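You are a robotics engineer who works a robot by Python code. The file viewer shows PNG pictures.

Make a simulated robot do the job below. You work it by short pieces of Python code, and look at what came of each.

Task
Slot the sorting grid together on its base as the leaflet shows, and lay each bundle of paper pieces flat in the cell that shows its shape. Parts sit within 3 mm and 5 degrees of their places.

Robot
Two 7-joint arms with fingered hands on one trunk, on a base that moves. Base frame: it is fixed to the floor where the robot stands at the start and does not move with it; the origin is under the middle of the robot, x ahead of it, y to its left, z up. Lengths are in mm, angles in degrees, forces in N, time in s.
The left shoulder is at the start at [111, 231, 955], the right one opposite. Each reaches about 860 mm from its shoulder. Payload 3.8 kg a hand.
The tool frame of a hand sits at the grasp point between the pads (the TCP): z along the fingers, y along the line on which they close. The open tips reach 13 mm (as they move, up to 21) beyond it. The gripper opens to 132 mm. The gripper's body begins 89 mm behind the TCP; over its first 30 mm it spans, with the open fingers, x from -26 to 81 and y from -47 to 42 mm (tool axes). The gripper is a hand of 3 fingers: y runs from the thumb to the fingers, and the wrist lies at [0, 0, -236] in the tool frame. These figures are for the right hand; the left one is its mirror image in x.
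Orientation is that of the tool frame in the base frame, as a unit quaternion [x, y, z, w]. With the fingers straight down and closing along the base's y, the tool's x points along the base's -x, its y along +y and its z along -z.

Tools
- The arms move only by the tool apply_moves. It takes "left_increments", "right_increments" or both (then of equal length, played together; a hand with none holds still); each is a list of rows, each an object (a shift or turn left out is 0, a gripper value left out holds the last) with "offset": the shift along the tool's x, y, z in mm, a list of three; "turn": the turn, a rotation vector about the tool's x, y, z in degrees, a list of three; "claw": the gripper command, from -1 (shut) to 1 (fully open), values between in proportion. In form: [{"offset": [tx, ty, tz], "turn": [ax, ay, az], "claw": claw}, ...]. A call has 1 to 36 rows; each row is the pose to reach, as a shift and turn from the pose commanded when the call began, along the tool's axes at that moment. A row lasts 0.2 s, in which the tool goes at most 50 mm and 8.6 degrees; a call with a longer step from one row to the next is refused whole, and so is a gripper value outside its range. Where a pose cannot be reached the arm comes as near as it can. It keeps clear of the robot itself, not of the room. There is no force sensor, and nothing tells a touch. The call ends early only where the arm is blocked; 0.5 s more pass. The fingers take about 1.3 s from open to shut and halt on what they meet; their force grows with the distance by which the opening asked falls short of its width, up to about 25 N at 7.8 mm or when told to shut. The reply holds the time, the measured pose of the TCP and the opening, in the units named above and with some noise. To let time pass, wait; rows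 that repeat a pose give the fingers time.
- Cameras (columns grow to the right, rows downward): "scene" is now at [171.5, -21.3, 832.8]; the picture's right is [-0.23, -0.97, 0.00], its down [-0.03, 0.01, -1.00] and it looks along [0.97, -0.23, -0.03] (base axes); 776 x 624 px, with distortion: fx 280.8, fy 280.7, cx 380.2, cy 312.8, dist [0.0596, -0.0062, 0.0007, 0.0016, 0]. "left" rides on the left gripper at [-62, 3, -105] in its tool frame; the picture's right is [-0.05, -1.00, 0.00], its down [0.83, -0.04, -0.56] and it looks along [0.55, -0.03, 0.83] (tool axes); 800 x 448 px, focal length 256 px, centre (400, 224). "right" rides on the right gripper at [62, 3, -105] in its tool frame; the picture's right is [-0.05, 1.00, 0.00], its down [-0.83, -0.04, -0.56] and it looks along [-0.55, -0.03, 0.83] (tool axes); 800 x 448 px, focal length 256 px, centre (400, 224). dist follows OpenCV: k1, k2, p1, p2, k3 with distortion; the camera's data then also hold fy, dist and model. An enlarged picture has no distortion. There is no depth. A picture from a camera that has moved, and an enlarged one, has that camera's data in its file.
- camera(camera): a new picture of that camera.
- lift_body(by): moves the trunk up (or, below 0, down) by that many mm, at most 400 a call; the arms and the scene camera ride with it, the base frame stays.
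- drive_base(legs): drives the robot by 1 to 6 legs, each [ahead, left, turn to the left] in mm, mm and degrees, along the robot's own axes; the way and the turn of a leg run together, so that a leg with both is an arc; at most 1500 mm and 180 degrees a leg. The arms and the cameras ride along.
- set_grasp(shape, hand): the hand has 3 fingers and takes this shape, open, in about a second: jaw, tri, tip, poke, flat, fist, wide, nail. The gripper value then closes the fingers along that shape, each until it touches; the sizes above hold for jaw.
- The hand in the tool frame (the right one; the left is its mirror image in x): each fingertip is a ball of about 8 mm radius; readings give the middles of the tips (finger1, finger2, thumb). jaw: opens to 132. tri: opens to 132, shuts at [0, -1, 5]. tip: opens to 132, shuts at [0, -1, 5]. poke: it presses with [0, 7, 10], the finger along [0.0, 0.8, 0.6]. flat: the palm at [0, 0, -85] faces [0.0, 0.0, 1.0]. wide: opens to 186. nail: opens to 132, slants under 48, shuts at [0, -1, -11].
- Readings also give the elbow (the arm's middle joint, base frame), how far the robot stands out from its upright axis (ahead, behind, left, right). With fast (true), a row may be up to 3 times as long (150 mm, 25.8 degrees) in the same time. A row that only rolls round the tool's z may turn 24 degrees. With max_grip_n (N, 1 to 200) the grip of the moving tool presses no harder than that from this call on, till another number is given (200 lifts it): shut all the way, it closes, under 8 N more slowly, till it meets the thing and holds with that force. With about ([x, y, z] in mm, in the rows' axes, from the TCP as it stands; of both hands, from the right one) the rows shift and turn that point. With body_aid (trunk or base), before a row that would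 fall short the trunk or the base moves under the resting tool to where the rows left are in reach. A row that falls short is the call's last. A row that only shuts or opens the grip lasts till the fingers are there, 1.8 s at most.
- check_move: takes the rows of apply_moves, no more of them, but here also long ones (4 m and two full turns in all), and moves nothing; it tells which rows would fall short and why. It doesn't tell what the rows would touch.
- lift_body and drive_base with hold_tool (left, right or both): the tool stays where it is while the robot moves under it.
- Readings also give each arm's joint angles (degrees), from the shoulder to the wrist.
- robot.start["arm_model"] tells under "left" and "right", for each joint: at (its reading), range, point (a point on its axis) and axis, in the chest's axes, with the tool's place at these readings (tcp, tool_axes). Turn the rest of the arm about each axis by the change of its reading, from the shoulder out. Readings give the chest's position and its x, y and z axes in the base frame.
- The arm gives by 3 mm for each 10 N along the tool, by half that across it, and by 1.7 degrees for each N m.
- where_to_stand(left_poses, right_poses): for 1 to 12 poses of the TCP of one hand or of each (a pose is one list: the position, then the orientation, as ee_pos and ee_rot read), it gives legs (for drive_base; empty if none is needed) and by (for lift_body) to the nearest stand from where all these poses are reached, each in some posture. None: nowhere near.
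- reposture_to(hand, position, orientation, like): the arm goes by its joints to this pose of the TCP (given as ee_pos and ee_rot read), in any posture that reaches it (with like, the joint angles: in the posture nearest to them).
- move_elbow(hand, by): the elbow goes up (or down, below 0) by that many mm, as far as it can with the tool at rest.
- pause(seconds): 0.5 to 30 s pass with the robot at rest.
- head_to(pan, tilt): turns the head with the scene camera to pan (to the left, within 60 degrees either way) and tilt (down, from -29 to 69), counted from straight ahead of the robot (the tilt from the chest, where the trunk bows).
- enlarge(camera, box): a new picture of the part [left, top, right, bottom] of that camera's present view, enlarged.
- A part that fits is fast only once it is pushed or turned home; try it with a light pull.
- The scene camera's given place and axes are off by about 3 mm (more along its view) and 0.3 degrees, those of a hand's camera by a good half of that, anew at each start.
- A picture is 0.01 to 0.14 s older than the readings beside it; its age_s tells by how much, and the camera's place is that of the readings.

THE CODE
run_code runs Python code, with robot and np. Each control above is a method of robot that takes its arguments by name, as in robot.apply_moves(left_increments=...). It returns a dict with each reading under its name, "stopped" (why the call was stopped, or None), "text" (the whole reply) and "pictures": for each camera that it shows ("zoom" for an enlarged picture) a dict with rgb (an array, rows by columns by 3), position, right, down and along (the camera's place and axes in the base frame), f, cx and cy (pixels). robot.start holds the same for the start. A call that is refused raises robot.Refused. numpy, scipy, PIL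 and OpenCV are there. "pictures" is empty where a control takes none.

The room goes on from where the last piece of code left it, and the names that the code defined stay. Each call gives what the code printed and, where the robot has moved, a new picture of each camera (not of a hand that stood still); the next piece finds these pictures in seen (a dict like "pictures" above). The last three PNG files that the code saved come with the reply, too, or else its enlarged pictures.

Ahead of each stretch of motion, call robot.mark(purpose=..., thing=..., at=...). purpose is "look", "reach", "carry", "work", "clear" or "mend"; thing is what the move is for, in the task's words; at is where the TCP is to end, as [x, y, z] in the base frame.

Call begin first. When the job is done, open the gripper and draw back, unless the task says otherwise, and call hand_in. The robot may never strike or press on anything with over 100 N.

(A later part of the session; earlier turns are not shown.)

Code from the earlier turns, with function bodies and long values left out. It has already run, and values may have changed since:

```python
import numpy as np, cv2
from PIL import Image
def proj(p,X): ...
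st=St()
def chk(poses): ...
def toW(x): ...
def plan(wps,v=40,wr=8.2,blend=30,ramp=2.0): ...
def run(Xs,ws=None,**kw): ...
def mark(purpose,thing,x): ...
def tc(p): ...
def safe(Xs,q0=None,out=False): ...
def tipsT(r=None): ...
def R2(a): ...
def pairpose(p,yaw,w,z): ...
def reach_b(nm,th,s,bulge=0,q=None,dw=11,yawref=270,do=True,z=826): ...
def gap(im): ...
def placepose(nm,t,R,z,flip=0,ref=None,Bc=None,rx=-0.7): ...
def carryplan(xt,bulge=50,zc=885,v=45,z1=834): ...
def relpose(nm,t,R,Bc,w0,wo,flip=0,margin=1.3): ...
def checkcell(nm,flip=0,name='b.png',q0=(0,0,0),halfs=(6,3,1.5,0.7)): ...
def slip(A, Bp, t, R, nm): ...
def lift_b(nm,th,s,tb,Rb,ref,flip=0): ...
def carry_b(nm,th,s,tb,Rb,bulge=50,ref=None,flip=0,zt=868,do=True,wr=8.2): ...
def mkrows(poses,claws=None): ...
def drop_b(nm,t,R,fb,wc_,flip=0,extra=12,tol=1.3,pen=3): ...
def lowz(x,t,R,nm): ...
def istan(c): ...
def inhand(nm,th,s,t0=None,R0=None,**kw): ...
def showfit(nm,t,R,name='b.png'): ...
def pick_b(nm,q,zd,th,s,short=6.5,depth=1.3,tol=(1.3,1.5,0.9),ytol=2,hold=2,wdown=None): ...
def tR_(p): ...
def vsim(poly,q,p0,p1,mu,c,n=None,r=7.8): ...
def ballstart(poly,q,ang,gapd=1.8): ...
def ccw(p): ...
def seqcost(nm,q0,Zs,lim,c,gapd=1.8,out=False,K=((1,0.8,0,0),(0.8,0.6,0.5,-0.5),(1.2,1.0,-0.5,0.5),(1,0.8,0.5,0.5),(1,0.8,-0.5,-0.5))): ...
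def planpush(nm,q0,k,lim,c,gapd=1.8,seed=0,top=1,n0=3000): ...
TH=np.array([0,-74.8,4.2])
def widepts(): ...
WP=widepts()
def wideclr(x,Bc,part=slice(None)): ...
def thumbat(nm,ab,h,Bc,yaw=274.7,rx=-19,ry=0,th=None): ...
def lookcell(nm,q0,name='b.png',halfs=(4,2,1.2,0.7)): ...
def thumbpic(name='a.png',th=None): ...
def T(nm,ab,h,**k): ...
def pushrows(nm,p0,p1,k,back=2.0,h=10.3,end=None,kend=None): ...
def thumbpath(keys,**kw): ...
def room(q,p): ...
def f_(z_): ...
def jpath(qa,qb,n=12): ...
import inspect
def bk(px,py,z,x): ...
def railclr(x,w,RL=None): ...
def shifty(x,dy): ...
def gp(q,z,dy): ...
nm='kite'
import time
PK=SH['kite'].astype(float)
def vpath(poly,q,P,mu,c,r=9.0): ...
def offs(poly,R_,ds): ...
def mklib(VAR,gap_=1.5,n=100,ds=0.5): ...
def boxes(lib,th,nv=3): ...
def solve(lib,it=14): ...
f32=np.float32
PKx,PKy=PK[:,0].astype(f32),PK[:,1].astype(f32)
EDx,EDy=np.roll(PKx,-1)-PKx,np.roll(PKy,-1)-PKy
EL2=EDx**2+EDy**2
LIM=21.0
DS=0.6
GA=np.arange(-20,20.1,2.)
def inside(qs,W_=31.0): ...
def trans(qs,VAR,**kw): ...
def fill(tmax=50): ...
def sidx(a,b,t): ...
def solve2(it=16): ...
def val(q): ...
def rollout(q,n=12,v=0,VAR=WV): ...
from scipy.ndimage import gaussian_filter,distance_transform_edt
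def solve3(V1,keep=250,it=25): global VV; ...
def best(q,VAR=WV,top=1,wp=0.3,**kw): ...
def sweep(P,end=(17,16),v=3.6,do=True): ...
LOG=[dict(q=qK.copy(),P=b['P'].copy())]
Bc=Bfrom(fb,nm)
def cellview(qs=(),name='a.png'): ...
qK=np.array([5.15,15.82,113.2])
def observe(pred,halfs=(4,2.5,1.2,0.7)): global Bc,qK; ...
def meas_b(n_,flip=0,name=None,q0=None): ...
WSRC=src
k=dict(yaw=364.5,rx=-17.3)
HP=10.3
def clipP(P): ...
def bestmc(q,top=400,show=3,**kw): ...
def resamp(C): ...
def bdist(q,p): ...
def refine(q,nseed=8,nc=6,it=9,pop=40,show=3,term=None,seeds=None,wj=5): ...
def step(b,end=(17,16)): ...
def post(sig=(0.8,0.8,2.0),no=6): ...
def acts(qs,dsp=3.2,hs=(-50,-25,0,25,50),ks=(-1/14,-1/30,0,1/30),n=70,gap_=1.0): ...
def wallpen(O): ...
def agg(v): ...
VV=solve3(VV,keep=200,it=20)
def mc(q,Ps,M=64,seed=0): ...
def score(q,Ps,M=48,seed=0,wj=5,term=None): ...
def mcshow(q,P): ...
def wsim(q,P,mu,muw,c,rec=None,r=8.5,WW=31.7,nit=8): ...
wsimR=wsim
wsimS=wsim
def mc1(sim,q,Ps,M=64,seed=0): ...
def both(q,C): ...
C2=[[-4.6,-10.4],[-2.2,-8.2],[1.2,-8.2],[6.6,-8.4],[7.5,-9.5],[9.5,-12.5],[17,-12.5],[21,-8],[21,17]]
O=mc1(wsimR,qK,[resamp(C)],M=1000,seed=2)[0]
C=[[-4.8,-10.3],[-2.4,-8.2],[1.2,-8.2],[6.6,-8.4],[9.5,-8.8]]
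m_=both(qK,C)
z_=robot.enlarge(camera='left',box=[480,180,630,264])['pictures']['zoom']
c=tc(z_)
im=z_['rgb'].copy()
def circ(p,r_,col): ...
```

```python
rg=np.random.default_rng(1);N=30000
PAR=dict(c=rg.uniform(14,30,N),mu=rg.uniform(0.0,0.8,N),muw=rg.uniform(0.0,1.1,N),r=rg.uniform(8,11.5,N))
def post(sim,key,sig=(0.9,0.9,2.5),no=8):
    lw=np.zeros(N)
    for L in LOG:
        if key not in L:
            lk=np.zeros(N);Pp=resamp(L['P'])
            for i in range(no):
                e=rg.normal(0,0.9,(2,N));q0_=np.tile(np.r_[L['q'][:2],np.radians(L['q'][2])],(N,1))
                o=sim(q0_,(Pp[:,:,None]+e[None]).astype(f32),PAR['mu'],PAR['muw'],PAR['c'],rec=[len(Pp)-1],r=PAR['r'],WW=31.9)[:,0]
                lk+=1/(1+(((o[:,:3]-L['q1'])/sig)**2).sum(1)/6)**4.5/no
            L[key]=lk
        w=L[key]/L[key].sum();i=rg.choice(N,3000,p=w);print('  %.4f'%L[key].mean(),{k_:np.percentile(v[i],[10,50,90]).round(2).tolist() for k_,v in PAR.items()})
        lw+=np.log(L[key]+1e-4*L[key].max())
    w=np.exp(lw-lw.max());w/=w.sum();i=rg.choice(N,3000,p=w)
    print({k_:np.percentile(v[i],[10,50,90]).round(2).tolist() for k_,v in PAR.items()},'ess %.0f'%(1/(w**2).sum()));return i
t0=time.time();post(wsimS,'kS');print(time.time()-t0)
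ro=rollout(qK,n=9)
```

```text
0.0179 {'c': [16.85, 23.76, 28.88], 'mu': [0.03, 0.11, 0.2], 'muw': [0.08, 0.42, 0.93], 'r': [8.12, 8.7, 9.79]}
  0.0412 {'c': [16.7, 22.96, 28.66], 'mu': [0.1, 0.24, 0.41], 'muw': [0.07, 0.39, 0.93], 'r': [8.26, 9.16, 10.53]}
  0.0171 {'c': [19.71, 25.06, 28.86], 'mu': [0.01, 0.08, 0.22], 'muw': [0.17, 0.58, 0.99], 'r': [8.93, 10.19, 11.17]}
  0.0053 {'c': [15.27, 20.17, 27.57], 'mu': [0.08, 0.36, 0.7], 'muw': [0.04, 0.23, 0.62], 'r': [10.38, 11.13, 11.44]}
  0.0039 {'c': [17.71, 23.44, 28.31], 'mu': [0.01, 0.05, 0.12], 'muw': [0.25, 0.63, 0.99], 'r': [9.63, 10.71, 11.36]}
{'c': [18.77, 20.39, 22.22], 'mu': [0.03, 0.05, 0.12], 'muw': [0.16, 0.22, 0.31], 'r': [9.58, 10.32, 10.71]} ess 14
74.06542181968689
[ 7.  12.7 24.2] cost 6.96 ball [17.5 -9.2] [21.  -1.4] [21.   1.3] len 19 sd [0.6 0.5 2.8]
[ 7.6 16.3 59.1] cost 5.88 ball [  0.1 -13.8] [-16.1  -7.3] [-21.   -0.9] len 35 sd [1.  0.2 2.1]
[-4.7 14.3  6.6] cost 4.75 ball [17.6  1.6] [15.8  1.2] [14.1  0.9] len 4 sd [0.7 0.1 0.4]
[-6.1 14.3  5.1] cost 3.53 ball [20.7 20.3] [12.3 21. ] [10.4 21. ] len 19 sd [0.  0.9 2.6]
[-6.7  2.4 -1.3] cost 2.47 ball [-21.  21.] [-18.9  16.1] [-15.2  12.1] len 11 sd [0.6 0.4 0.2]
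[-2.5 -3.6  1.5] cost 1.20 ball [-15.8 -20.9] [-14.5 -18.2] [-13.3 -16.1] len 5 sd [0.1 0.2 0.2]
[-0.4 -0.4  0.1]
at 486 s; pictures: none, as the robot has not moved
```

```python
for C in ([[-14.5,20.6],[-11.5,19.5],[-7,6]],[[-14.5,20.6],[-11.5,19.5],[-9,5]],[[-14.5,20.6],[-9,19],[-4,9]],[[-14.5,20.6],[-6,20.6],[-2,12]],[[-14.5,20.6],[-3,20.6]],[[-14.5,20.6],[5,20.6]],[[-14.5,20.6],[-7,20.6],[-3,16],[0,5]]):
    P=resamp(C)[:,:,None].astype(f32);print(C)
    for mu in (0.15,0.3,0.6,1.0):
        o=[sim(np.array([np.r_[qK[:2],np.radians(qK[2])]]),P,mu,0.4,21,rec=[len(P)-1],r=8.5)[0,0] for sim in (wsimS,wsimR)];print('   ',mu,o[0].round(1),o[1].round(1),'V %.1f'%val(o[0][None,:3])[0])
```

```text
[[-14.5, 20.6], [-11.5, 19.5], [-7, 6]]
    0.15 [15.1  5.8 36.4  0. ] [15.1  5.8 36.4  0. ] V 7.6
    0.3 [14.5  4.9 37.4  0. ] [14.5  4.9 37.4  0. ] V 7.6
    0.6 [13.3  3.  39.3  0. ] [13.3  3.  39.3  0. ] V 7.6
    1.0 [13.   2.3 40.2  0. ] [13.   2.3 40.2  0. ] V 7.6
[[-14.5, 20.6], [-11.5, 19.5], [-9, 5]]
    0.15 [14.1  6.6 35.9  0. ] [14.1  6.6 35.9  0. ] V 7.5
    0.3 [13.5  5.8 36.8  0. ] [13.5  5.8 36.8  0. ] V 7.5
    0.6 [12.4  4.1 38.6  0. ] [12.4  4.1 38.6  0. ] V 7.3
    1.0 [11.3  2.2 40.8  0. ] [11.3  2.2 40.8  0. ] V 7.2
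[[-14.5, 20.6], [-9, 19], [-4, 9]]
    0.15 [16.3  5.  35.2  0.3] [15.5  5.3 35.   0.5] V 7.9
    0.3 [16.   4.5 35.9  0.1] [15.4  4.7 35.8  0.3] V 7.9
    0.6 [15.9  4.4 36.4  0.1] [15.3  4.6 36.3  0.3] V 7.8
    1.0 [15.9  4.4 36.4  0.1] [15.3  4.6 36.3  0.3] V 7.8
[[-14.5, 20.6], [-6, 20.6], [-2, 12]]
    0.15 [16.7  4.5 31.4  0.3] [16.2  4.6 31.   0.3] V 8.1
    0.3 [16.6  4.3 31.3  0.1] [16.2  4.4 30.9  0.2] V 8.1
    0.6 [17.   5.  31.5  0.5] [16.4  4.8 29.8  0.6] V 8.0
    1.0 [17.4  5.8 32.2  0.8] [16.6  5.5 33.1  0.8] V 7.9
[[-14.5, 20.6], [-3, 20.6]]
    0.15 [13.3  9.2 25.7  0. ] [13.3  9.2 25.7  0. ] V 7.7
    0.3 [13.9 10.  24.7  0. ] [13.9 10.  24.7  0. ] V 7.6
    0.6 [15.2 11.5 23.3  0. ] [15.2 11.5 23.4  0. ] V 7.6
    1.0 [15.8 12.1 22.6  0.3] [15.2 11.9 23.4  0.3] V 7.6
[[-14.5, 20.6], [5, 20.6]]
    0.15 [16.9  2.7 29.7  0.8] [16.6  2.4 28.5  0.3] V 8.4
    0.3 [17.   3.1 28.3  0.9] [16.2  2.8 30.6  0.4] V 8.4
    0.6 [17.8  4.7 25.2  1.5] [15.9  4.1 28.9  1.2] V 8.4
    1.0 [20.5  7.8 14.6  4.2] [16.3  4.3 31.2  3. ] V 8.4
[[-14.5, 20.6], [-7, 20.6], [-3, 16], [0, 5]]
    0.15 [16.8 -5.6 31.1  0.8] [16.6 -6.  32.9  0.4] V 9.8
    0.3 [16.9 -5.4 29.6  0.8] [16.3 -6.1 30.3  0.5] V 9.9
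    0.6 [17.4 -4.6 32.4  1.1] [16.4 -6.1 31.9  0.7] V 9.3
    1.0 [19.4 -1.3 31.7  2.2] [17.2 -7.2 25.3  1.5] V 8.8
at 486 s; pictures: none, as the robot has not moved
```

```python
def aniso(src,name):
    s=src.replace("def wsim(","def %s("%name)
    assert "g=D-f32(r)" in s
    s=s.replace("g=D-f32(r)","bk=np.clip((ny-0.25)/0.4,0,1);g=D-(r[0]+(r[1]-r[0])*np.clip(ny+1,0,1)+(r[2]-r[1])*bk);mu=mu0[0]+(mu0[1]-mu0[0])*bk")
    s=s.replace("mu=np.asarray(mu,f32);","mu0=mu;")
    exec(s,globals());return globals()[name]
simS=aniso(WSRC,'simS');simR=aniso(inspect.getsource(wsimR),'simR')
def draw(M,seed):
    rg=np.random.default_rng(seed);u=lambda a,b:rg.uniform(a,b,M).astype(f32)
    return dict(c=u(19,24),mp=np.where(rg.random(M)<0.5,u(0.1,0.35),u(0.35,1.0)).astype(f32),mn=u(0.03,0.22),mw=np.where(rg.random(M)<0.6,u(0.15,0.45),u(0.45,0.9)).astype(f32),r0=u(8,8.9),r1=u(8.5,9.4),r2=u(9.4,10.8),e=rg.normal(0,0.8,(2,M)))
def mc2(sim,q,Ps,M=64,seed=0):
    D_=draw(M,seed);K_=len(Ps);t=lambda k_:np.tile(D_[k_],K_)
    n=max(len(P) for P in Ps);A=np.stack([np.vstack([P,np.repeat(P[-1:],n+1-len(P),0)]) for P in map(clipP,Ps)],2)
    Pall=(A[:,:,:,None]+D_['e'][None,:,None,:]).reshape(n+1,2,-1).astype(f32);q=np.atleast_2d(np.array(q,float));q=inside(q);q=np.c_[q[:,:2],np.radians(q[:,2])];q=np.tile(q,(K_*M//len(q),1))
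    return sim(q,Pall,(t('mp'),t('mn')),t('mw'),t('c'),rec=[n],r=(t('r0'),t('r1'),t('r2')),WW=31.7)[:,0].reshape(K_,M,4)
def both(q,C):
    P=resamp(C);q=np.array(q,float);s_=''
    for nme,sim in (('soft',simS),('rigid',simR)):
        O=mc2(sim,q,[P],M=400,seed=5)[0];pc=np.percentile(O[:,:3],[16,50,84],axis=0);s_+='%s %s +-%s jam %.2f | '%(nme,pc[1].round(1),((pc[2]-pc[0])/2).round(1),(O[:,3]>(1.3 if nme=='soft' else 2)).mean())
    print(q.round(1),np.round(C,1).tolist(),'gap %.1f'%bdist(q,P[0])[0],'\n    ',s_);return pc[1]
for L in LOG:print('seen',L['q1'].round(1));both(L['q'],L['P'][np.linspace(0,len(L['P'])-1,7).round().astype(int)])
print()
both(qK,[[-10,-10],[-10,-4]]);both(qK,[[-10,-10],[-13,-4]]);both(qK,[[-8,-10],[-16,-4.5]])
for q_ in ([4.5,13.2,16],[3.5,13.4,13],[2.5,13.7,10]):both(q_,[[21,-11],[21,15]])
```

```text
seen [  5.2  15.8 113.2]
[ -6.1   9.9 156.3] [[-21.1, -12.5], [-21.0, -7.4], [-21.0, -2.7], [-21.0, 2.4], [-21.0, 7.6], [-21.0, 12.3], [-21.0, 17.4]] gap 10.3 
     soft [  6.6  14.9 111.4] +-[0.9 0.5 4.7] jam 1.00 | rigid [  6.2  14.7 111.2] +-[1.5 0.8 8.6] jam 0.37 | 
seen [ 8.8 14.  90.7]
[ -8.7   9.8 112.7] [[-20.7, -11.0], [-20.9, -5.6], [-20.8, -0.8], [-20.8, 4.6], [-20.6, 9.9], [-18.4, 14.2], [-16.1, 19.1]] gap 12.3 
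     soft [ 10.4  14.1 101.6] +-[ 1.   0.8 10.7] jam 1.00 | rigid [ 10.3  14.2 104.1] +-[ 1.1  1.2 13.4] jam 0.13 | 
seen [-7.4 13.6 38.3]
[ 8.8 14.  90.7] [[20.1, -16.0], [14.0, -15.5], [8.6, -14.5], [3.4, -12.9], [-2.6, -11.6], [-8.5, -10.5], [-13.8, -9.0]] gap 12.0 
     soft [-6.3 13.7 35. ] +-[1.  0.2 4.6] jam 1.00 | rigid [-8.2 13.3 33.7] +-[1.7 0.2 5. ] jam 0.07 | 
seen [-3.8 16.4 -8. ]
[-7.4 13.6 38.3] [[-13.8, -10.5], [-15.3, -8.9], [-17.0, -8.0], [-18.6, -7.1], [-20.9, -6.1], [-21.0, -3.7], [-21.0, -1.9]] gap 11.0 
     soft [-6.3 15.1  2.4] +-[0.6 0.5 4.1] jam 1.00 | rigid [-10.4  13.1  28.5] +-[ 2.6  0.6 13.3] jam 0.92 | 
seen [ 7.  12.7 24.2]
[-3.8 16.4 -8. ] [[-4.8, -10.3], [-3.0, -8.7], [-0.8, -8.2], [1.7, -8.2], [4.7, -8.3], [7.1, -8.5], [9.5, -8.8]] gap 11.1 
     soft [ 3.8 13.4 21. ] +-[1.4 0.2 4.7] jam 1.00 | rigid [ 5.9 13.2 21.4] +-[2.6 0.2 8. ] jam 0.36 | 

[ 7.  12.7 24.2] [[-10, -10], [-10, -4]] gap 12.2 
     soft [ 6.1 13.8 11.3] +-[1.4 0.3 3.6] jam 1.00 | rigid [ 5.9 13.8  9.9] +-[2.9 0.3 4. ] jam 0.05 | 
[ 7.  12.7 24.2] [[-10, -10], [-13, -4]] gap 12.2 
     soft [ 6.1 13.5 13.5] +-[1.  0.2 3.2] jam 1.00 | rigid [ 6.  13.5 12.7] +-[2.  0.3 3.8] jam 0.00 | 
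[ 7.  12.7 24.2] [[-8.0, -10.0], [-16.0, -4.5]] gap 12.1 
     soft [ 5.6 13.3 16.5] +-[1.  0.2 3. ] jam 1.00 | rigid [ 5.5 13.3 16.4] +-[1.1 0.2 3. ] jam 0.00 | 
[ 4.5 13.2 16. ] [[21, -11], [21, 15]] gap 11.1 
     soft [-5.7 14.3 13.9] +-[ 1.3  0.8 33.9] jam 1.00 | rigid [-5.6 14.9  1.1] +-[ 1.   1.4 11.8] jam 0.06 | 
[ 3.5 13.4 13. ] [[21, -11], [21, 15]] gap 11.5 
     soft [-5.8 14.5  2.9] +-[0.9 1.  7.6] jam 1.00 | rigid [-5.7 14.7  1.3] +-[0.9 1.3 9.3] jam 0.02 | 
[ 2.5 13.7 10. ] [[21, -11], [21, 15]] gap 12.3 
     soft [-5.8 14.6  2.3] +-[0.9 1.  7.2] jam 1.00 | rigid [-5.7 14.7  1.5] +-[0.9 1.2 8.3] jam 0.02 |
at 486 s; pictures: none, as the robot has not moved
```

```python
simS.__defaults__=simS.__defaults__[:-1]+(0,);simR.__defaults__=simR.__defaults__[:-1]+(5,)
def reff(ny):return 8.5+0.5*np.clip(ny+1,0,1)+1.1*np.clip((ny-0.25)/0.4,0,1)
def acts(qs,dsp=3.2,hs=(-55,-28,0,28,55),ks=(-1/16,-1/40,0,1/40,1/16),n=58,gap_=1.0):
    pts,nr=offs(PK,1e-3+9.5,dsp);base=pts-nr*9.5;th=np.radians(qs[:,2]);cs,sn=np.cos(th)[:,None],np.sin(th)[:,None]
    nX,nY=cs*nr[:,0]-sn*nr[:,1],sn*nr[:,0]+cs*nr[:,1];rr=reff(-nY)+1.2
    X=qs[:,:1]+cs*base[:,0]-sn*base[:,1]+nX*rr;Y=qs[:,1:2]+sn*base[:,0]+cs*base[:,1]+nY*rr;Xc,Yc=np.clip(X,-LIM,LIM),np.clip(Y,-LIM,20.6)
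    Xc=np.c_[Xc,np.tile([LIM,LIM,-LIM,-LIM],(len(qs),1))];Yc=np.c_[Yc,np.tile([20.6,-LIM,20.6,-LIM],(len(qs),1))]
    lx=cs*(Xc-qs[:,:1])+sn*(Yc-qs[:,1:2]);ly=-sn*(Xc-qs[:,:1])+cs*(Yc-qs[:,1:2])
    t=np.clip(((lx[...,None]-PKx)*EDx+(ly[...,None]-PKy)*EDy)/EL2,0,1);ex,ey=PKx+EDx*t-lx[...,None],PKy+EDy*t-ly[...,None];D=np.hypot(ex,ey);j=D.argmin(2)[...,None]
    ex,ey,D=[np.take_along_axis(a,j,2)[...,0] for a in (ex,ey,D)];ins=(((lx[...,None]-PKx)*EDy-(ly[...,None]-PKy)*EDx)<0).all(2);gp_=D-reff((sn*ex+cs*ey)/(D+1e-6))
    si,pi=np.nonzero((gp_>0.5)&(gp_<3)&~ins)
    H,K_=[a.ravel() for a in np.meshgrid(np.radians(hs),ks,indexing='ij')];m=len(H)
    a0=(np.repeat(th[si]+np.arctan2(ey[si,pi],ex[si,pi]),m)+np.tile(H,len(si))).astype(f32);kk=np.tile(K_,len(si)).astype(f32)
    P=np.empty((n+1,2,len(a0)),f32);P[0,0]=np.repeat(Xc[si,pi],m);P[0,1]=np.repeat(Yc[si,pi],m);hi=f32([[LIM],[20.6]])
    for j in range(n):
        an=a0+kk*f32(DS*(j+.5));d=np.clip(P[j]+DS*np.stack([np.cos(an),np.sin(an)]),-LIM,hi)-P[j];l=np.hypot(*d);P[j+1]=np.clip(P[j]+d*np.where(l>0.1,DS/np.maximum(l,0.1),0),-LIM,hi)
    return np.repeat(si,m),P
MS=[4,6,9,13,18,24,31,39,48,58]
AV=[(simS,21,(0.3,0.1),0.3,(8.5,9,10.1),(0,0),1.6),(simR,22,(0.9,0.15),0.65,(8.4,8.9,10.0),(0.6,-0.6),2.0),(simR,20,(0.22,0.08),0.3,(8.5,9,10.2),(-0.6,0.6),2.0),(simS,23,(0.65,0.15),0.55,(8.3,8.8,9.9),(-0.5,-0.5),1.6)]
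def trans(qs,VAR=None,**kw):
    si,P=acts(qs,**kw);q=np.c_[qs[si,:2],np.radians(qs[si,2])]
    O=np.stack([sim(q,P+np.array(o,f32)[None,:,None],tuple(map(f32,mu)),muw,c,rec=MS,r=tuple(map(f32,r_)),WW=31.7)*f32([1,1,1,1/jl]) for sim,c,mu,muw,r_,o,jl in AV],2)
    prev=np.concatenate([qs[si][:,None].astype(f32),O[:,:-1,0,:3]],1);mv=np.linalg.norm((O[:,:,0,:3]-prev)*f32([1,1,0.4]),axis=2)>0.2*DS*np.diff([0]+MS)
    ok=(O[...,3].max(2)<1)&mv;i,j=np.nonzero(ok);return si[i],i,j,O[i,j,:,:3],P
TA={}
def fill(tmax=100):
    t0=time.time();AB=np.stack(np.meshgrid(GA,GA,indexing='ij'),2).reshape(-1,2)
    for t in range(-45,66,5):
        if t in TA:continue
        qs=np.c_[AB,np.full(len(AB),float(t))];qi=inside(qs);v=np.nonzero((np.abs(qi-qs).max(1)<1.99)&(AB[:,1]>=-10)&(AB[:,0]<=12))[0];parts=[]
        for ch in np.array_split(v,8):
            s_,i,j,O,P=trans(qi[ch]);ok=wallpen(O).max(1)<0.7;parts.append((ch[s_[ok]].astype(np.int16),j[ok].astype(np.int8),O[ok].astype(np.float16)))
        TA[t]=[np.concatenate(p) for p in zip(*parts)];print(t,len(v),len(TA[t][0]),round(time.time()-t0))
        if time.time()-t0>tmax:break
fill(80)
```

```text
-45 182 432709 32
-40 196 459936 65
-35 195 454597 98
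at 486 s; pictures: none, as the robot has not moved
```

```python
fill(110)
```

```text
-30 192 444723 31
-25 192 435782 63
-20 192 437994 94
-15 165 381855 121
at 486 s; pictures: none, as the robot has not moved
```

```python
fill(110)
```

```text
-10 165 379597 27
-5 154 360295 52
0 154 350059 78
5 154 341068 103
10 143 330560 127
at 486 s; pictures: none, as the robot has not moved
```

```python
fill(110)
```

```text
15 143 334367 24
20 156 344167 50
25 156 352988 77
30 156 362645 104
35 169 390761 133
at 486 s; pictures: none, as the robot has not moved
```

```python
fill(110)
```

```text
40 182 421874 31
45 196 445957 64
50 210 471279 99
55 224 500517 136
at 486 s; pictures: none, as the robot has not moved
```

```python
fill(130);print(len(TA))
```

```text
60 255 549076 43
65 238 520732 82
23
at 486 s; pictures: none, as the robot has not moved
```

```python
GT=np.arange(-50,71,5.);NT=len(GT)
def solve4(V1,keep=250,it=20):
    global VV
    AB=np.stack(np.meshgrid(GA,GA,indexing='ij'),2).reshape(-1,2);SI=[];NO=[];CO=[];VV=V1
    for t in TA:
        s_,j,O=TA[t];O=O.astype(f32);ab=AB[s_];si=sidx(ab[:,0],ab[:,1],np.full(len(ab),t));co=(1+np.array(MS)[j]*DS/90).astype(f32);qv=co+val(O).mean(1)
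        o=np.lexsort((qv,si));u_,f_,inv=np.unique(si[o],return_index=True,return_inverse=True);o=o[np.arange(len(o))-f_[inv]<keep]
        SI.append(si[o]);NO.append(O[o]);CO.append(co[o])
    SI,NO,CO=np.concatenate(SI),np.concatenate(NO),np.concatenate(CO);us,st_=np.unique(SI,return_index=True)
    tt,aa,bb=np.meshgrid(GT,GA,GA,indexing='ij');rr=np.hypot(aa,bb);V0=np.where((rr<2.1)&(np.abs(tt)<1),0.15*(rr>1),np.where((rr<2.1)&(np.abs(tt)<6),0.9,16.)).ravel().astype(f32)
    valid=(np.abs(inside(np.c_[aa.ravel(),bb.ravel(),tt.ravel()])[:,:2]-np.c_[aa.ravel(),bb.ravel()]).max(1)<1.99).reshape(tt.shape)
    ind=tuple(distance_transform_edt(~valid,sampling=(5,1,1),return_distances=False,return_indices=True))
    for i in range(it):
        Vv=V0.copy();Vv[us]=np.minimum(V0[us],np.minimum.reduceat(CO+val(NO).mean(1),st_));VV=Vv.reshape(tt.shape)[ind]
    return VV
tt,aa,bb=np.meshgrid(GT,GA,GA,indexing='ij');VV=solve4((np.abs(tt)/14+np.hypot(aa,bb)/5).astype(f32),keep=400,it=14);print(val(qK[None]));VV=solve4(VV,keep=200,it=20);print(val(qK[None]))
def best(q,VAR=None,top=1,wp=0.7,**kw):
    s_,i,j,O,P=trans(inside(np.array([q],float)),**dict(dict(dsp=1.6,hs=range(-72,73,12),ks=(-1/10,-1/16,-1/25,-1/50,0,1/50,1/25,1/16,1/10)),**kw))
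    ok=wallpen(O).max(1)<wp;i,j,O=i[ok],j[ok],O[ok]
    if not len(i):return []
    c_=1+np.array(MS)[j]*DS/90+val(O).mean(1);return [dict(P=P[:MS[j[k_]]+1,:,i[k_]].astype(float),N=O[k_].astype(float),c=c_[k_]) for k_ in np.argsort(c_)[:top]]
for v in (0,1,2): ro=rollout(qK,v=v,n=10);print()
```

```text
[15.31]
[10.72]
[ 7.  12.7 24.2] cost 10.68 ball [ 1.3 -9.7] [-5.4 -7.1] [-12.1  -4.6] len 14 sd [0.3 0.1 1.9]
[ 4.8 13.5 13.8] cost 9.47 ball [ 17.7 -12.3] [21. -8.] [21.  -2.6] len 11 sd [ 2.4  0.7 19.1]
[ 3.  14.2 44.7] cost 7.44 ball [ -5.2 -12.4] [-11.3  -8.5] [-17.8  -5.6] len 14 sd [1.6 0.2 3.5]
[-3.6 13.4 15.7] cost 6.22 ball [21.  6.] [16.3  0.6] [12.4 -5.4] len 14 sd [0.3 0.7 1.5]
[-7.2 13.3 11.2] cost 5.06 ball [19.9 20.5] [18.3 11.1] [20.1  2.3] len 19 sd [0.1 2.9 6. ]
[-6.7  5.8 -2.3] cost 3.26 ball [17.8 14.2] [13.8 20.1] [11.2 20.6] len 14 sd [0.2 0.7 5. ]
[-7.   4.5  4.7] cost 1.57 ball [-20.3  20.6] [-14.9  20.1] [-10.4  17.3] len 11 sd [1.4 0.3 0.7]
[-1.5 -0.5  1.6]

[ 7.  12.7 24.2] cost 10.68 ball [ 1.3 -9.7] [-5.4 -7.1] [-12.1  -4.6] len 14 sd [0.3 0.1 1.9]
[ 4.2 13.4 15.4] cost 8.83 ball [ 21.  -10.9] [21.   3.5] [19.7 17.8] len 29 sd [0.8 1.3 8.6]
[ -5.3  17.  -12.6] cost 9.74 ball [ -5.1 -11.8] [ 1.6 -9.3] [ 8.7 -9.9] len 14 sd [ 4.  2. 15.]
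[ -6.4  18.  -16.9] cost 10.24 ball [-11.5  -8.7] [-1.9 -9. ] [ 7.1 -9.3] len 19 sd [1.5 0.2 3.3]
[ 2.  13.5 12.9] cost 8.85 ball [21.  -9.4] [21.   2.6] [20.4 14. ] len 23 sd [0.5 1.  7.1]
[-5.7 16.4 -9.2] cost 9.27 ball [ -5.5 -11.7] [  3.9 -10. ] [ 12.9 -10.1] len 19 sd [ 3.7  1.5 12.9]
[ -6.4  16.8 -11.6] cost 9.26 ball [ -5.6 -12. ] [ 1.  -9.3] [ 8.1 -9.8] len 14 sd [ 4.1  2.  15.2]
[ -7.6  17.8 -16.4] cost 9.61 ball [-12.4  -8.8] [-2.8 -9.1] [ 6.1 -9.3] len 19 sd [1.5 0.2 3.5]
[ 0.9 13.5 13.4] cost 8.15 ball [ 15.5 -12. ] [21.   0.7] [19.3 14.9] len 29 sd [0.3 0.9 7.5]
[-6.9 16.  -6.8] cost 8.51 ball [ -7.1 -11.2] [-0.1 -9.7] [  7.1 -10.2] len 14 sd [0.9 0.1 2.3]
[-1.2 13.6 12.2]

[ 7.  12.7 24.2] cost 10.68 ball [ 1.3 -9.7] [-5.4 -7.1] [-12.1  -4.6] len 14 sd [0.3 0.1 1.9]
[ 4.5 13.6 11.7] cost 9.59 ball [ 16.5 -12.6] [21.  -7.2] [21.  -1.2] len 14 sd [ 1.9  0.7 22.1]
[ 6.6 16.2 59.3] cost 7.59 ball [ -1.8 -15.8] [-9.4 -9.9] [-17.4  -5.8] len 19 sd [1.8 0.3 4.3]
[-6.8 13.9  8.3] cost 5.88 ball [19.8 20.6] [17.9 13.7] [19.1  6.7] len 14 sd [0.2 0.4 0.8]
[-7.   6.1 -9.5] cost 4.66 ball [14.2 20.6] [13.6 16.5] [14.5 13. ] len 8 sd [0.5 1.1 4.1]
[ -8.9  -0.2 -24.3] cost 3.99 ball [-20.2 -21. ] [-10.6 -21. ] [ -1.7 -19.9] len 19 sd [0.1 0.3 0.9]
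[-1.5  6.3 -7.6] cost 3.07 ball [21.  20.6] [18.5 19. ] [16.8 17.3] len 5 sd [0.3 0.2 0.5]
[-4.3  4.3 -7. ] cost 1.52 ball [-21.   20.3] [-19.2  16.5] [-17.2  13.5] len 8 sd [0.5 0.4 0.3]
[-1.3 -0.  -1.6]
at 486 s; pictures: none, as the robot has not moved
```

```python
def draw(M,seed):
    rg=np.random.default_rng(seed);u=lambda a,b:rg.uniform(a,b,M).astype(f32)
    return dict(c=u(19,24),mp=np.where(rg.random(M)<0.5,u(0.1,0.35),u(0.35,1.0)).astype(f32),mn=u(0.03,0.25),mw=u(0.3,0.85),r0=u(8,8.9),r1=u(8.5,9.4),r2=u(9.4,10.8),e=rg.normal(0,0.8,(2,M)))
def termZ(O):
    th=np.radians(O[...,2]);n=th+np.radians(30.8);d=np.cos(n)*(21.6-O[...,0])+np.sin(n)*(20.8-O[...,1])-15.46;bt=O[...,1]-25*np.sin(th)
    return np.minimum(0.9*np.maximum(7.2-d,0)+0.25*np.maximum(bt-8,0)+0.3*np.maximum(O[...,2]-12,0),6)
def opt(q,C0s,term,it=10,pop=48,M=40,sg0=2.0,wl=1/90,fix0=False):
    rg=np.random.default_rng(3);Cs=np.array([clipP(c) for c in C0s]);nc=Cs.shape[1]
    def sc(Ps,M,seed):
        J=0
        for sim,jl in ((simS,1.3),(simR,1.8)):
            O=mc2(sim,q,Ps,M,seed);J=J+0.5*(term(O[...,:3]).mean(1)+2.5*np.clip(O[...,3]-jl,0,1.2).mean(1))
        return J+np.array([len(P)*DS*wl+1.5*max(11-bdist(q,P[0])[0],0) for P in Ps])
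    for j in range(it):
        Z=rg.normal(0,sg0*0.82**j,(len(Cs),pop,nc,2));Z[:,0]=0;Cn=np.array([[clipP(c) for c in cc] for cc in Cs[:,None]+Z])
        c_=sc([resamp(c) for c in Cn.reshape(-1,nc,2)],M,j).reshape(len(Cs),pop);o=np.argsort(c_,1)[:,:5];Cs=np.array([Cn[i,o[i]].mean(0) for i in range(len(Cs))])
    c_=sc([resamp(c) for c in Cs],300,77)
    for i in np.argsort(c_):print('J %.2f'%c_[i]);both(q,Cs[i])
    return Cs[np.argsort(c_)]
t0=time.time()
Cs=opt(qK,[[[1.3,-9.9],[-12.1,-4.6],[-5,-9],[8,-12.5],[21,-11],[21,-4],[21,3]],[[-6,-10],[-14,-2],[-5,-9],[8,-12.5],[21,-11],[21,-2],[19,4]],[[1.3,-9.9],[-14,-3],[-5,-9],[8,-12.5],[21,-10],[21,2],[21,10]]],termZ);print(time.time()-t0)
```

```text
J 3.36
[ 7.  12.7 24.2] [[-5.3, -9.3], [-16.0, -2.5], [-6.6, -8.9], [10.9, -14.9], [20.9, -13.4], [21.0, -1.1], [20.5, 2.5]] gap 11.3 
     soft [-1.4 15.3 -2.3] +-[1.  0.6 4.2] jam 0.01 | rigid [-1.4 15.2 -2.1] +-[0.9 0.5 3.4] jam 0.03 | 
J 3.47
[ 7.  12.7 24.2] [[0.9, -12.1], [-14.0, -3.3], [-7.8, -8.9], [10.2, -14.8], [20.8, -14.4], [20.9, -2.1], [20.2, 1.8]] gap 13.8 
     soft [-1.2 15.2 -1.9] +-[1.  0.6 5. ] jam 0.02 | rigid [-1.2 15.1 -1.6] +-[0.9 0.5 3.4] jam 0.05 | 
J 4.01
[ 7.  12.7 24.2] [[1.8, -11.6], [-17.1, -2.5], [-6.1, -10.8], [8.4, -13.0], [20.9, -13.4], [20.9, 1.1], [20.9, 12.1]] gap 13.2 
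     soft [-5.7 15.8 -5.9] +-[0.8 1.  7. ] jam 0.03 | rigid [-5.7 16.  -6.8] +-[0.8 1.2 6.9] jam 0.03 | 
29.84349513053894
at 486 s; pictures: none, as the robot has not moved
```

```python
for C in ([[-5.3,-9.6],[-16,-2.5],[-8,-8],[9,-14],[17,-14],[21,-11],[21,0.5]],
          [[-5.3,-9.6],[-16,-2.5],[-8,-8],[9,-14],[17,-14],[21,-11],[21,-1.5]],
          [[-5.3,-9.6],[-17,-1],[-8,-8],[9,-14],[17,-14],[21,-11],[21,0.5]],
          [[-5.3,-9.6],[-16,-2.5]],[[-5.3,-9.6],[-15,-3.3]],[[2,-9.8],[-4,-7.2],[-14,-3.5]],[[2,-9.8],[-4,-7.2],[-12,-4],[-19,1]]):
    m_=both(qK,C)
for q_ in ([5,13.7,10],[4,13.7,9]):
    for C in ([[21,-11],[21,-1]],[[21,-11],[21,1.5]],[[21,-11],[21,-5],[18,-3]],[[21,-11],[21,-3],[19,-1]]):both(q_,C)
```

```text
[ 7.  12.7 24.2] [[-5.3, -9.6], [-16.0, -2.5], [-8.0, -8.0], [9.0, -14.0], [17.0, -14.0], [21.0, -11.0], [21.0, 0.5]] gap 11.5 
     soft [ 0.2 14.7  1.4] +-[0.8 0.5 3.6] jam 0.01 | rigid [ 0.2 14.7  1.5] +-[0.8 0.4 3. ] jam 0.03 | 
[ 7.  12.7 24.2] [[-5.3, -9.6], [-16.0, -2.5], [-8.0, -8.0], [9.0, -14.0], [17.0, -14.0], [21.0, -11.0], [21.0, -1.5]] gap 11.5 
     soft [ 1.1 14.5  3.3] +-[0.8 0.4 3.2] jam 0.01 | rigid [ 1.  14.4  3.5] +-[0.7 0.3 2.6] jam 0.03 | 
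[ 7.  12.7 24.2] [[-5.3, -9.6], [-17.0, -1.0], [-8.0, -8.0], [9.0, -14.0], [17.0, -14.0], [21.0, -11.0], [21.0, 0.5]] gap 11.5 
     soft [ 0.4 15.1 -1.2] +-[0.8 0.5 3.2] jam 0.01 | rigid [ 0.2 15.  -0.4] +-[0.8 0.5 3.4] jam 0.04 | 
[ 7.  12.7 24.2] [[-5.3, -9.6], [-16.0, -2.5]] gap 11.5 
     soft [ 3.4 13.9  9.1] +-[0.8 0.3 3.2] jam 0.00 | rigid [ 2.7 13.9  8.5] +-[1.5 0.4 3.9] jam 0.02 | 
[ 7.  12.7 24.2] [[-5.3, -9.6], [-15.0, -3.3]] gap 11.5 
     soft [ 3.7 13.7 11.1] +-[0.8 0.3 3.3] jam 0.00 | rigid [ 3.3 13.7 10.4] +-[1.4 0.3 3.8] jam 0.01 | 
[ 7.  12.7 24.2] [[2.0, -9.8], [-4.0, -7.2], [-14.0, -3.5]] gap 11.4 
     soft [ 3.8 13.7 10.6] +-[0.6 0.3 3.5] jam 0.00 | rigid [ 2.7 13.8  9.5] +-[1.8 0.7 7. ] jam 0.14 | 
[ 7.  12.7 24.2] [[2.0, -9.8], [-4.0, -7.2], [-12.0, -4.0], [-19.0, 1.0]] gap 11.4 
     soft [ 2.1 14.7  1.4] +-[1.  0.4 2.8] jam 0.00 | rigid [ 0.3 15.  -1.1] +-[2.1 1.  6.5] jam 0.20 | 
[ 5.  13.7 10. ] [[21, -11], [21, -1]] gap 10.9 
     soft [ 1.2 14.9 -0. ] +-[0.8 0.3 2. ] jam 0.03 | rigid [ 1.3 15.1 -1.1] +-[0.7 0.4 2.5] jam 0.00 | 
[ 5.  13.7 10. ] [[21.0, -11.0], [21.0, 1.5]] gap 10.9 
     soft [-0.1 15.4 -3.4] +-[0.9 0.4 2.6] jam 0.03 | rigid [-0.1 15.6 -4.7] +-[0.9 0.6 3.4] jam 0.00 | 
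[ 5.  13.7 10. ] [[21, -11], [21, -5], [18, -3]] gap 10.9 
     soft [ 0.  15.5 -3.9] +-[0.7 0.3 2.1] jam 0.03 | rigid [ 0.2 15.6 -4.8] +-[0.7 0.4 2.5] jam 0.00 | 
[ 5.  13.7 10. ] [[21, -11], [21, -3], [19, -1]] gap 10.9 
     soft [-0.3 15.6 -4.4] +-[0.8 0.4 2.5] jam 0.03 | rigid [-0.2 15.7 -5.5] +-[0.8 0.5 2.9] jam 0.00 | 
[ 4.  13.7  9. ] [[21, -11], [21, -1]] gap 11.4 
     soft [ 1.1 14.8  0.9] +-[0.7 0.3 2.3] jam 0.01 | rigid [ 1.1 14.8  0.7] +-[0.7 0.3 2.5] jam 0.00 | 
[ 4.  13.7  9. ] [[21.0, -11.0], [21.0, 1.5]] gap 11.4 
     soft [-0.2 15.2 -2.2] +-[0.9 0.5 3. ] jam 0.01 | rigid [-0.2 15.3 -2.5] +-[0.9 0.5 3.3] jam 0.00 | 
[ 4.  13.7  9. ] [[21, -11], [21, -5], [18, -3]] gap 11.4 
     soft [-0.1 15.3 -3. ] +-[0.7 0.4 2.3] jam 0.01 | rigid [-0.1 15.4 -3.2] +-[0.7 0.4 2.6] jam 0.00 | 
[ 4.  13.7  9. ] [[21, -11], [21, -3], [19, -1]] gap 11.4 
     soft [-0.4 15.4 -3.4] +-[0.8 0.4 2.7] jam 0.01 | rigid [-0.4 15.4 -3.7] +-[0.8 0.5 2.9] jam 0.00 |
at 486 s; pictures: none, as the robot has not moved
```

```python
def seg(P,v,h):
    P=clipP(P);L=np.r_[0,np.cumsum(np.linalg.norm(np.diff(P,axis=0),axis=1))];n=max(2,int(np.ceil(L[-1]/v+0.5)));u_=np.r_[np.arange(1,n),n-0.5]/(n-0.5)*L[-1]
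    return [T(nm,[np.interp(s,L,P[:,0]),np.interp(s,L,P[:,1])],h,**k) for s in u_]
def sweep2(parts,back,end=(18,16),do=True,h=None):
    h=h or HP;s0=st.x.copy();p0=clipP(parts[0][0])[0]
    Xa=plan([T(nm,p0,24,**k),T(nm,p0,h,**k)],v=[11,5],blend=[2,0],wr=5,ramp=1.2);Xb=[]
    for P,v,hold in parts:s_=seg(P,v,h);Xb+=s_+s_[-1:]*hold
    st.x=Xb[-1].copy();Xc=plan([T(nm,back,h+2,**k),T(nm,back,24.5,**k),T(nm,end,24.5,**k)],v=[3,7,12],blend=[1,3,0],ramp=1.2);st.x=s0
    Xs=np.vstack([Xa,Xb,Xc]);s_=safe(Xs);print(len(Xa),len(Xb),len(Xc),'wall clr',min(wideclr(x,Bc) for x in Xs),s_[:3])
    assert len(Xs)<=36 and s_[0]>100 and 'every row' in chk([toW(x) for x in Xs])
    if do:mark('mend','kite bundle',Xb[-1]);run(Xs)
C=[[-5.3,-9.6],[-16,-2.5],[-8,-8],[9,-14],[17,-14],[21,-11],[21,0.5]]
LOG.append(dict(q=qK.copy(),P=resamp(C)))
sweep2([(C[:2],3.6,1),(C[1:6],7.5,0),(C[5:],3.4,1)],back=(21,-1),end=(19,18.5))
observe((0.2,14.7,1.4));LOG[-1]['q1']=qK.copy()
```

```text
7 17 6 wall clr 1.0 (125, np.float64(0.0), array([  17.,  107., -126.,   64.,   46.,   64.,   30.]))
t 492.8 stop None | meas [906.04 607.79 850.   364.48 -17.28  -0.03] | err [-0.98  0.65  0.41 -0.02  0.02 -0.03] | w 131.2 | q [  15.  107. -124.   65.   45.   64.   30.] elb [ 758.  483. 1247.] clr 148 chest z 1184
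base fit n 215 mad 0.016 | centre [929.45 523.92 799.71] yaw 4.385 tilt [ 1.19 -0.18] {} {'edge': 128, 'kite': 67, 'rect': 11, 'slot': 9}
kite fit n 10 of 73 mad 0.10 mean edge -0.04 change [ 0.23 -1.36 -0.   -0.    0.   -4.12 -0.03]
kite at [884.61 670.27 809.68] angle 1.66
==> kite [ 0.46 13.35 -2.72] cell [885.17 656.93   4.39] z 798.6
at 493 s; pictures: scene, left, b.png
```

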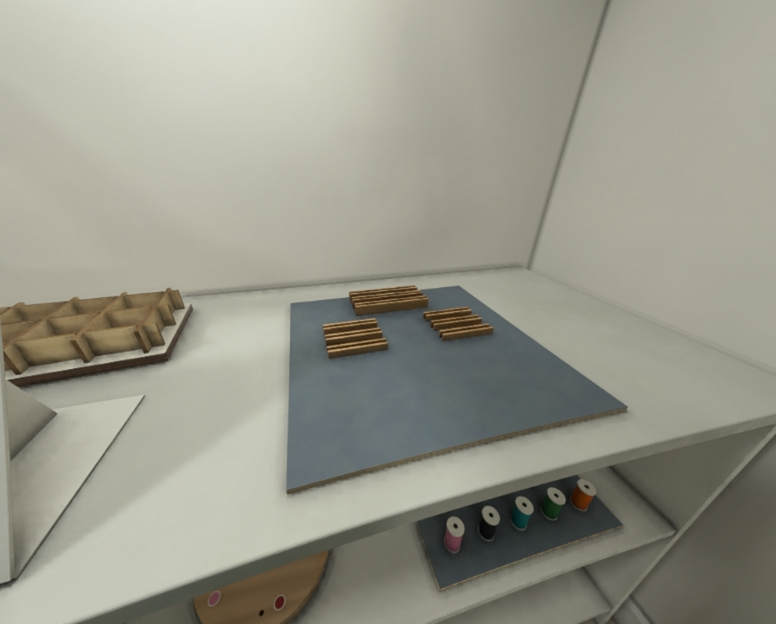

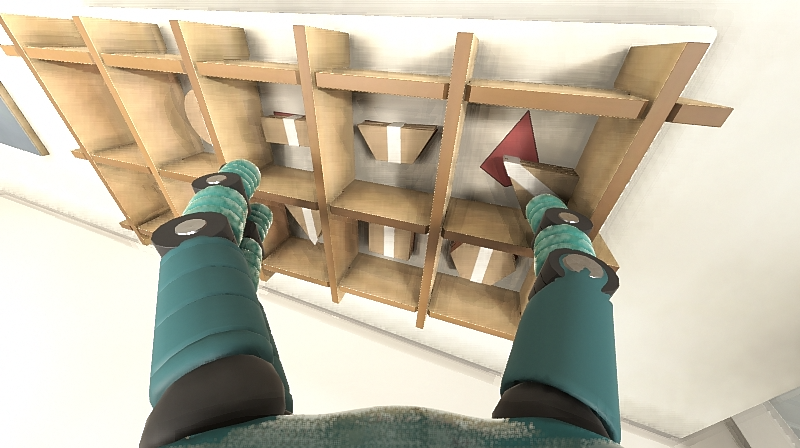

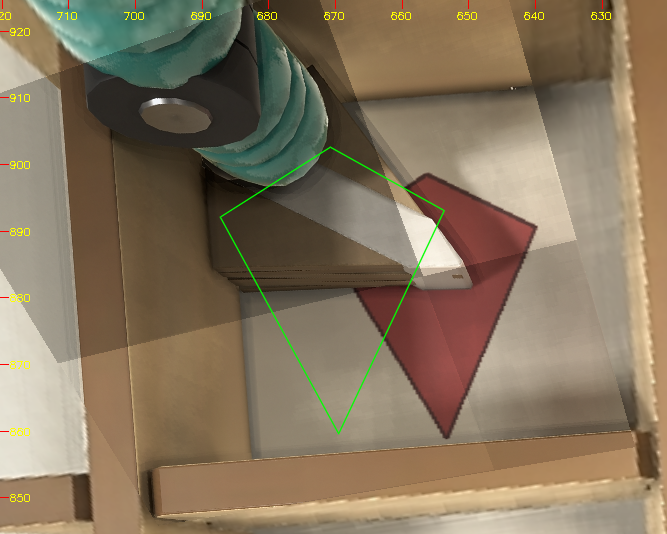

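```python
observe((12,15.8,60));LOG[-1]['q1']=qK.copy();print(val(qK[None]))
print('left corner',(qK[:2]+R2(np.radians(qK[2]))@np.array([8,16.8])).round(1))
for v in (0,1,2): ro=rollout(qK,v=v,n=8);print()
```

```text
base fit n 204 mad 0.016 | centre [929.46 523.92 799.62] yaw 4.384 tilt [ 1.11 -0.16] {} {'edge': 127, 'kite': 62, 'rect': 11, 'slot': 4}
kite fit n 32 of 73 mad 0.08 mean edge 0.02 change [ 0.05  0.01  0.    0.    0.    0.05 -0.2 ]
kite at [895.94 673.65 809.68] angle 64.43
==> kite [12.01 15.85 60.05] cell [885.18 656.92   4.38] z 798.6
[9.28]
left corner [ 1.5 31.2]
[12.  15.9 60. ] cost 8.61 ball [16.5 -8.3] [-0.8 -9.8] [-17.5  -5.4] len 35 sd [0.6 0.1 2.2]
[ 0.1 13.3 17. ] cost 7.66 ball [21.  -8.2] [21.   3.8] [21.  15.2] len 23 sd [0.4 0.3 3.6]
[-4.9 13.4 15.9] cost 6.31 ball [19.  3.] [15.4 -1.1] [12.2 -5.5] len 11 sd [0.3 0.5 1.5]
[-7.5 13.1 11.3] cost 4.85 ball [19.9 20.3] [18.3 10.9] [20.2  2.2] len 19 sd [0.1 2.8 5.8]
[-6.7  5.6 -2.1] cost 3.17 ball [17.8 14. ] [13.8 20. ] [11.2 20.6] len 14 sd [0.2 0.7 4.6]
[-7.   4.4  4.1] cost 1.54 ball [-20.1  20.6] [-14.7  20.1] [-10.3  17.2] len 11 sd [1.4 0.3 0.7]
[-1.5 -0.7  1. ]

[12.  15.9 60. ] cost 8.61 ball [16.5 -8.3] [-0.8 -9.8] [-17.5  -5.4] len 35 sd [0.6 0.1 2.2]
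[-0.9 13.2 18.5] cost 7.33 ball [ 17.7 -10.1] [17.9 -7.1] [18.  -4.7] len 5 sd [0.5 0.  0.4]
[-2.  13.4 14.8] cost 6.64 ball [21.   2.6] [17.2  0.8] [14.2 -1.2] len 8 sd [0.4 0.7 0.6]
[-6.1 12.2  8.4] cost 4.59 ball [19.3 20.6] [17.4 11.2] [17.2  2.2] len 19 sd [0.3 0.5 1.1]
[ -7.5   2.  -14.9] cost 3.28 ball [-21.   20.6] [-20.6  16.4] [-19.8  12.9] len 8 sd [0.  0.5 0.1]
[-5.3 -4.  -9.1] cost 2.00 ball [-21.  -20.5] [-11.5 -21. ] [ -2.5 -21. ] len 19 sd [0.1 0.4 0.4]
[ 0.   1.9 -2.9]

[12.  15.9 60. ] cost 8.61 ball [16.5 -8.3] [-0.8 -9.8] [-17.5  -5.4] len 35 sd [0.6 0.1 2.2]
[-1.4 13.5 13.8] cost 7.20 ball [21.   0.6] [17.1 -0.9] [13.9 -2.5] len 8 sd [0.5 0.6 0.3]
[-6.9 14.1  6.9] cost 6.52 ball [19.9 20.6] [18.9 16.6] [19.3 13. ] len 8 sd [0.2 0.3 0.8]
[-6.7  9.8 -2.7] cost 4.79 ball [16.3 20.6] [14.7 13.6] [16.3  6.7] len 14 sd [0.5 1.2 4.8]
[ -8.8   0.8 -23.9] cost 3.96 ball [-20.9  20.6] [-21.   17.6] [-21.   16.4] len 5 sd [0.  0.4 0.2]
[ -8.2  -1.4 -20.7] cost 2.90 ball [-20.4 -21. ] [-10.8 -21. ] [ -3. -21.] len 19 sd [0.1 0.3 0.7]
[-1.7  4.6 -8.3] cost 1.19 ball [-21.  20.] [-20.5  15.8] [-20.1  12.3] len 8 sd [0.1 0.5 0.3]
[-0.2  0.9 -0.4]
at 493 s; pictures: b.png
```

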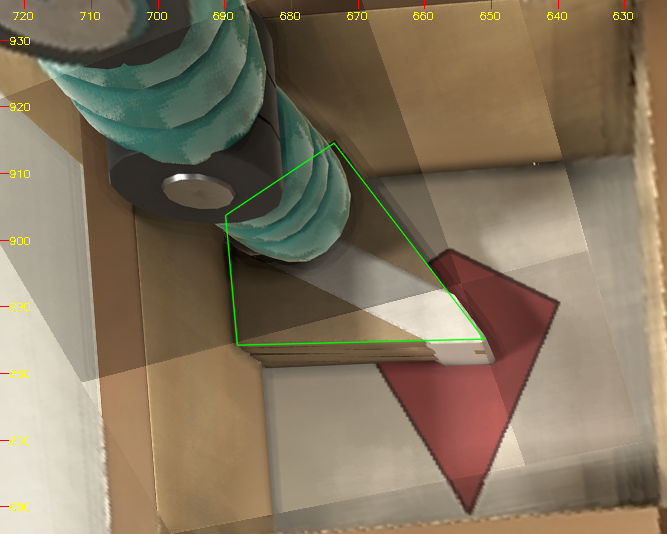

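```python
rg=np.random.default_rng(2);N=12000;u=lambda a,b:rg.uniform(a,b,N).astype(f32)
PA=dict(c=u(15,28),mp=u(0.05,1.0),mn=u(0.0,0.4),mw=u(0.0,0.9),r1=u(8.3,9.8),r2=u(8.6,11.5))
def post2(sim,key,sig=(1.0,0.9,3),no=5):
    lw=np.zeros(N)
    for L in LOG:
        if key not in L:
            lk=np.zeros(N);Pp=resamp(L['P'])
            for i in range(no):
                e=rg.normal(0,0.9,(2,N));q0_=np.tile(np.r_[L['q'][:2],np.radians(L['q'][2])],(N,1))
                o=sim(q0_,(Pp[:,:,None]+e[None]).astype(f32),(PA['mp'],PA['mn']),PA['mw'],PA['c'],rec=[len(Pp)-1],r=(f32(8.5),PA['r1'],PA['r2']),WW=31.8)[:,0]
                lk+=1/(1+(((o[:,:3]-L['q1'])/sig)**2).sum(1)/6)**4.5/no
            L[key]=lk
        w=L[key]/L[key].sum();i=rg.choice(N,3000,p=w);print('  %.4f'%L[key].mean(),{k_:np.percentile(v[i],[10,50,90]).astype(float).round(2).tolist() for k_,v in PA.items()})
        lw+=np.log(L[key]+0.02*L[key].mean())
    w=np.exp(lw-lw.max());w/=w.sum();i=rg.choice(N,3000,p=w)
    print({k_:np.percentile(v[i],[10,50,90]).astype(float).round(2).tolist() for k_,v in PA.items()},'ess %.0f'%(1/(w**2).sum()));return i
t0=time.time();iS=post2(simS,'aS');iR=post2(simR,'aR');print(time.time()-t0)
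```

```text
0.0626 {'c': [17.5, 23.06, 27.1], 'mp': [0.14, 0.52, 0.91], 'mn': [0.02, 0.09, 0.17], 'mw': [0.07, 0.38, 0.8], 'r1': [8.4, 8.84, 9.52], 'r2': [8.88, 9.97, 11.07]}
  0.1244 {'c': [17.01, 21.88, 26.45], 'mp': [0.13, 0.47, 0.89], 'mn': [0.08, 0.22, 0.35], 'mw': [0.06, 0.33, 0.75], 'r1': [8.41, 8.97, 9.61], 'r2': [8.83, 9.96, 11.15]}
  0.0541 {'c': [19.39, 23.73, 27.2], 'mp': [0.13, 0.53, 0.9], 'mn': [0.02, 0.09, 0.2], 'mw': [0.14, 0.5, 0.82], 'r1': [8.43, 9.04, 9.66], 'r2': [9.08, 10.13, 11.13]}
  0.0140 {'c': [16.23, 20.62, 26.29], 'mp': [0.14, 0.54, 0.91], 'mn': [0.05, 0.19, 0.36], 'mw': [0.05, 0.25, 0.57], 'r1': [8.45, 9.07, 9.65], 'r2': [10.33, 11.09, 11.43]}
  0.0140 {'c': [17.72, 22.71, 26.84], 'mp': [0.15, 0.52, 0.9], 'mn': [0.01, 0.05, 0.12], 'mw': [0.22, 0.52, 0.82], 'r1': [8.44, 9.04, 9.64], 'r2': [9.6, 10.67, 11.33]}
  0.0001 {'c': [15.21, 17.47, 22.12], 'mp': [0.17, 0.51, 0.91], 'mn': [0.0, 0.02, 0.07], 'mw': [0.35, 0.47, 0.79], 'r1': [8.41, 8.94, 9.64], 'r2': [8.68, 9.04, 9.69]}
{'c': [17.0, 19.79, 22.04], 'mp': [0.38, 0.82, 0.95], 'mn': [0.01, 0.04, 0.07], 'mw': [0.18, 0.3, 0.49], 'r1': [8.44, 8.94, 9.68], 'r2': [8.97, 10.01, 10.74]} ess 34
  0.0408 {'c': [17.86, 23.27, 27.09], 'mp': [0.14, 0.51, 0.88], 'mn': [0.02, 0.08, 0.19], 'mw': [0.05, 0.25, 0.48], 'r1': [8.4, 8.86, 9.52], 'r2': [8.85, 9.91, 11.11]}
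  0.1014 {'c': [17.02, 21.72, 26.65], 'mp': [0.13, 0.5, 0.91], 'mn': [0.08, 0.23, 0.35], 'mw': [0.04, 0.26, 0.56], 'r1': [8.46, 8.99, 9.61], 'r2': [8.84, 9.98, 11.16]}
  0.2203 {'c': [17.83, 22.76, 26.9], 'mp': [0.14, 0.53, 0.91], 'mn': [0.05, 0.23, 0.37], 'mw': [0.18, 0.52, 0.83], 'r1': [8.44, 9.02, 9.64], 'r2': [9.03, 10.01, 11.05]}
  0.0061 {'c': [16.42, 21.95, 26.93], 'mp': [0.14, 0.51, 0.9], 'mn': [0.04, 0.18, 0.36], 'mw': [0.05, 0.19, 0.28], 'r1': [8.45, 9.04, 9.67], 'r2': [9.74, 10.88, 11.39]}
  0.0883 {'c': [16.18, 20.94, 26.66], 'mp': [0.13, 0.52, 0.92], 'mn': [0.07, 0.25, 0.37], 'mw': [0.25, 0.54, 0.83], 'r1': [8.45, 9.02, 9.64], 'r2': [9.4, 10.52, 11.25]}
  0.0000 {'c': [17.14, 18.5, 25.52], 'mp': [0.13, 0.6, 0.94], 'mn': [0.0, 0.02, 0.12], 'mw': [0.27, 0.34, 0.82], 'r1': [8.48, 9.21, 9.58], 'r2': [8.85, 9.41, 10.96]}
{'c': [18.5, 18.5, 18.5], 'mp': [0.7, 0.7, 0.7], 'mn': [0.06, 0.06, 0.06], 'mw': [0.27, 0.27, 0.27], 'r1': [9.27, 9.27, 9.27], 'r2': [9.65, 9.65, 9.65]} ess 1
55.72786259651184
at 493 s; pictures: none, as the robot has not moved
```

```python
def draw(M,seed):
    rg=np.random.default_rng(seed);u=lambda a,b:rg.uniform(a,b,M).astype(f32)
    return dict(c=u(19,24),mp=np.where(rg.random(M)<0.5,u(0.15,0.35),u(0.35,1.0)).astype(f32),mn=u(0.03,0.3),mw=u(0.3,0.85),r0=u(8,8.9),r1=u(8.5,9.4),r2=u(9.9,11.2),e=rg.normal(0,0.8,(2,M)))
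def termZ(O):
    th=np.radians(O[...,2]);n=th+np.radians(30.8);d=np.cos(n)*(21.6-O[...,0])+np.sin(n)*(20.8-O[...,1])-15.46;bt=O[...,1]-25*np.sin(th)
    return np.minimum(0.5*np.maximum(8.5-d,0)+0.25*np.maximum(bt-8,0)+0.15*np.maximum(O[...,2]-10,0),6)
Cs=opt(qK,[[[16.5,-9.5],[8,-9.5],[-1,-9.8],[-10,-8],[-19,-3]],[[11,-13],[3,-11],[-5,-9],[-13,-6],[-20,-2]],[[20,-7],[14,-4],[5,-7],[-8,-7.5],[-18,-3]]],termZ,it=11)
```

```text
J 1.83
[12.  15.9 60. ] [[15.8, -8.9], [8.5, -9.9], [-0.5, -10.5], [-12.5, -8.3], [-21.0, -3.3]] gap 11.5 
     soft [-2.1 13.8  9.6] +-[1.1 0.3 3.5] jam 0.01 | rigid [-3.6 14.   8. ] +-[1.7 0.5 4.7] jam 0.04 | 
J 1.88
[12.  15.9 60. ] [[11.1, -11.6], [4.2, -11.6], [-4.4, -10.8], [-14.7, -7.4], [-20.8, -3.4]] gap 11.2 
     soft [-1.5 13.7 10.4] +-[0.8 0.3 3. ] jam 0.01 | rigid [-3.4 13.9  8.5] +-[1.5 0.4 4.4] jam 0.03 | 
J 1.93
[12.  15.9 60. ] [[19.9, -7.2], [15.1, -7.7], [4.6, -10.3], [-10.9, -9.0], [-21.0, -3.3]] gap 12.3 
     soft [-2.1 13.8  9.7] +-[1.1 0.3 3.7] jam 0.00 | rigid [-3.7 14.   7.9] +-[1.7 0.5 4.7] jam 0.06 |
at 493 s; pictures: none, as the robot has not moved
```

```python
C=Cs[0].copy();C[-1]=[-20.6,-3.6]
LOG.append(dict(q=qK.copy(),P=resamp(C)))
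sweep2([(C,3.6,1)],back=(-19.2,-4.6),end=(19,18.5))
observe((-3,13.9,9));LOG[-1]['q1']=qK.copy()
```

```text
7 13 8 wall clr 1.4 (123, np.float64(0.0), array([  16.,  107., -125.,   64.,   45.,   64.,   30.]))
t 498.8 stop None | meas [906.98 608.19 847.3  364.48 -17.28  -0.03] | err [-1.23  1.32 -2.04 -0.02  0.02 -0.03] | w 131.7 | q [  14.  107. -123.   64.   45.   64.   30.] elb [ 761.  479. 1248.] clr 148 chest z 1184
base fit n 159 mad 0.014 | centre [929.22 524.42 800.53] yaw 4.379 tilt [ 1.26 -0.19] {} {'edge': 89, 'kite': 51, 'rect': 10, 'slot': 9}
kite fit n 66 of 73 mad 0.02 mean edge 0.02 change [ 3.63 -1.13  0.02 -0.   -0.    5.22 -0.  ]
kite at [884.69 670.8  810.44] angle 18.59
==> kite [ 0.76 13.35 14.22] cell [884.95 657.43   4.38] z 799.3
at 499 s; pictures: scene, b.png
```

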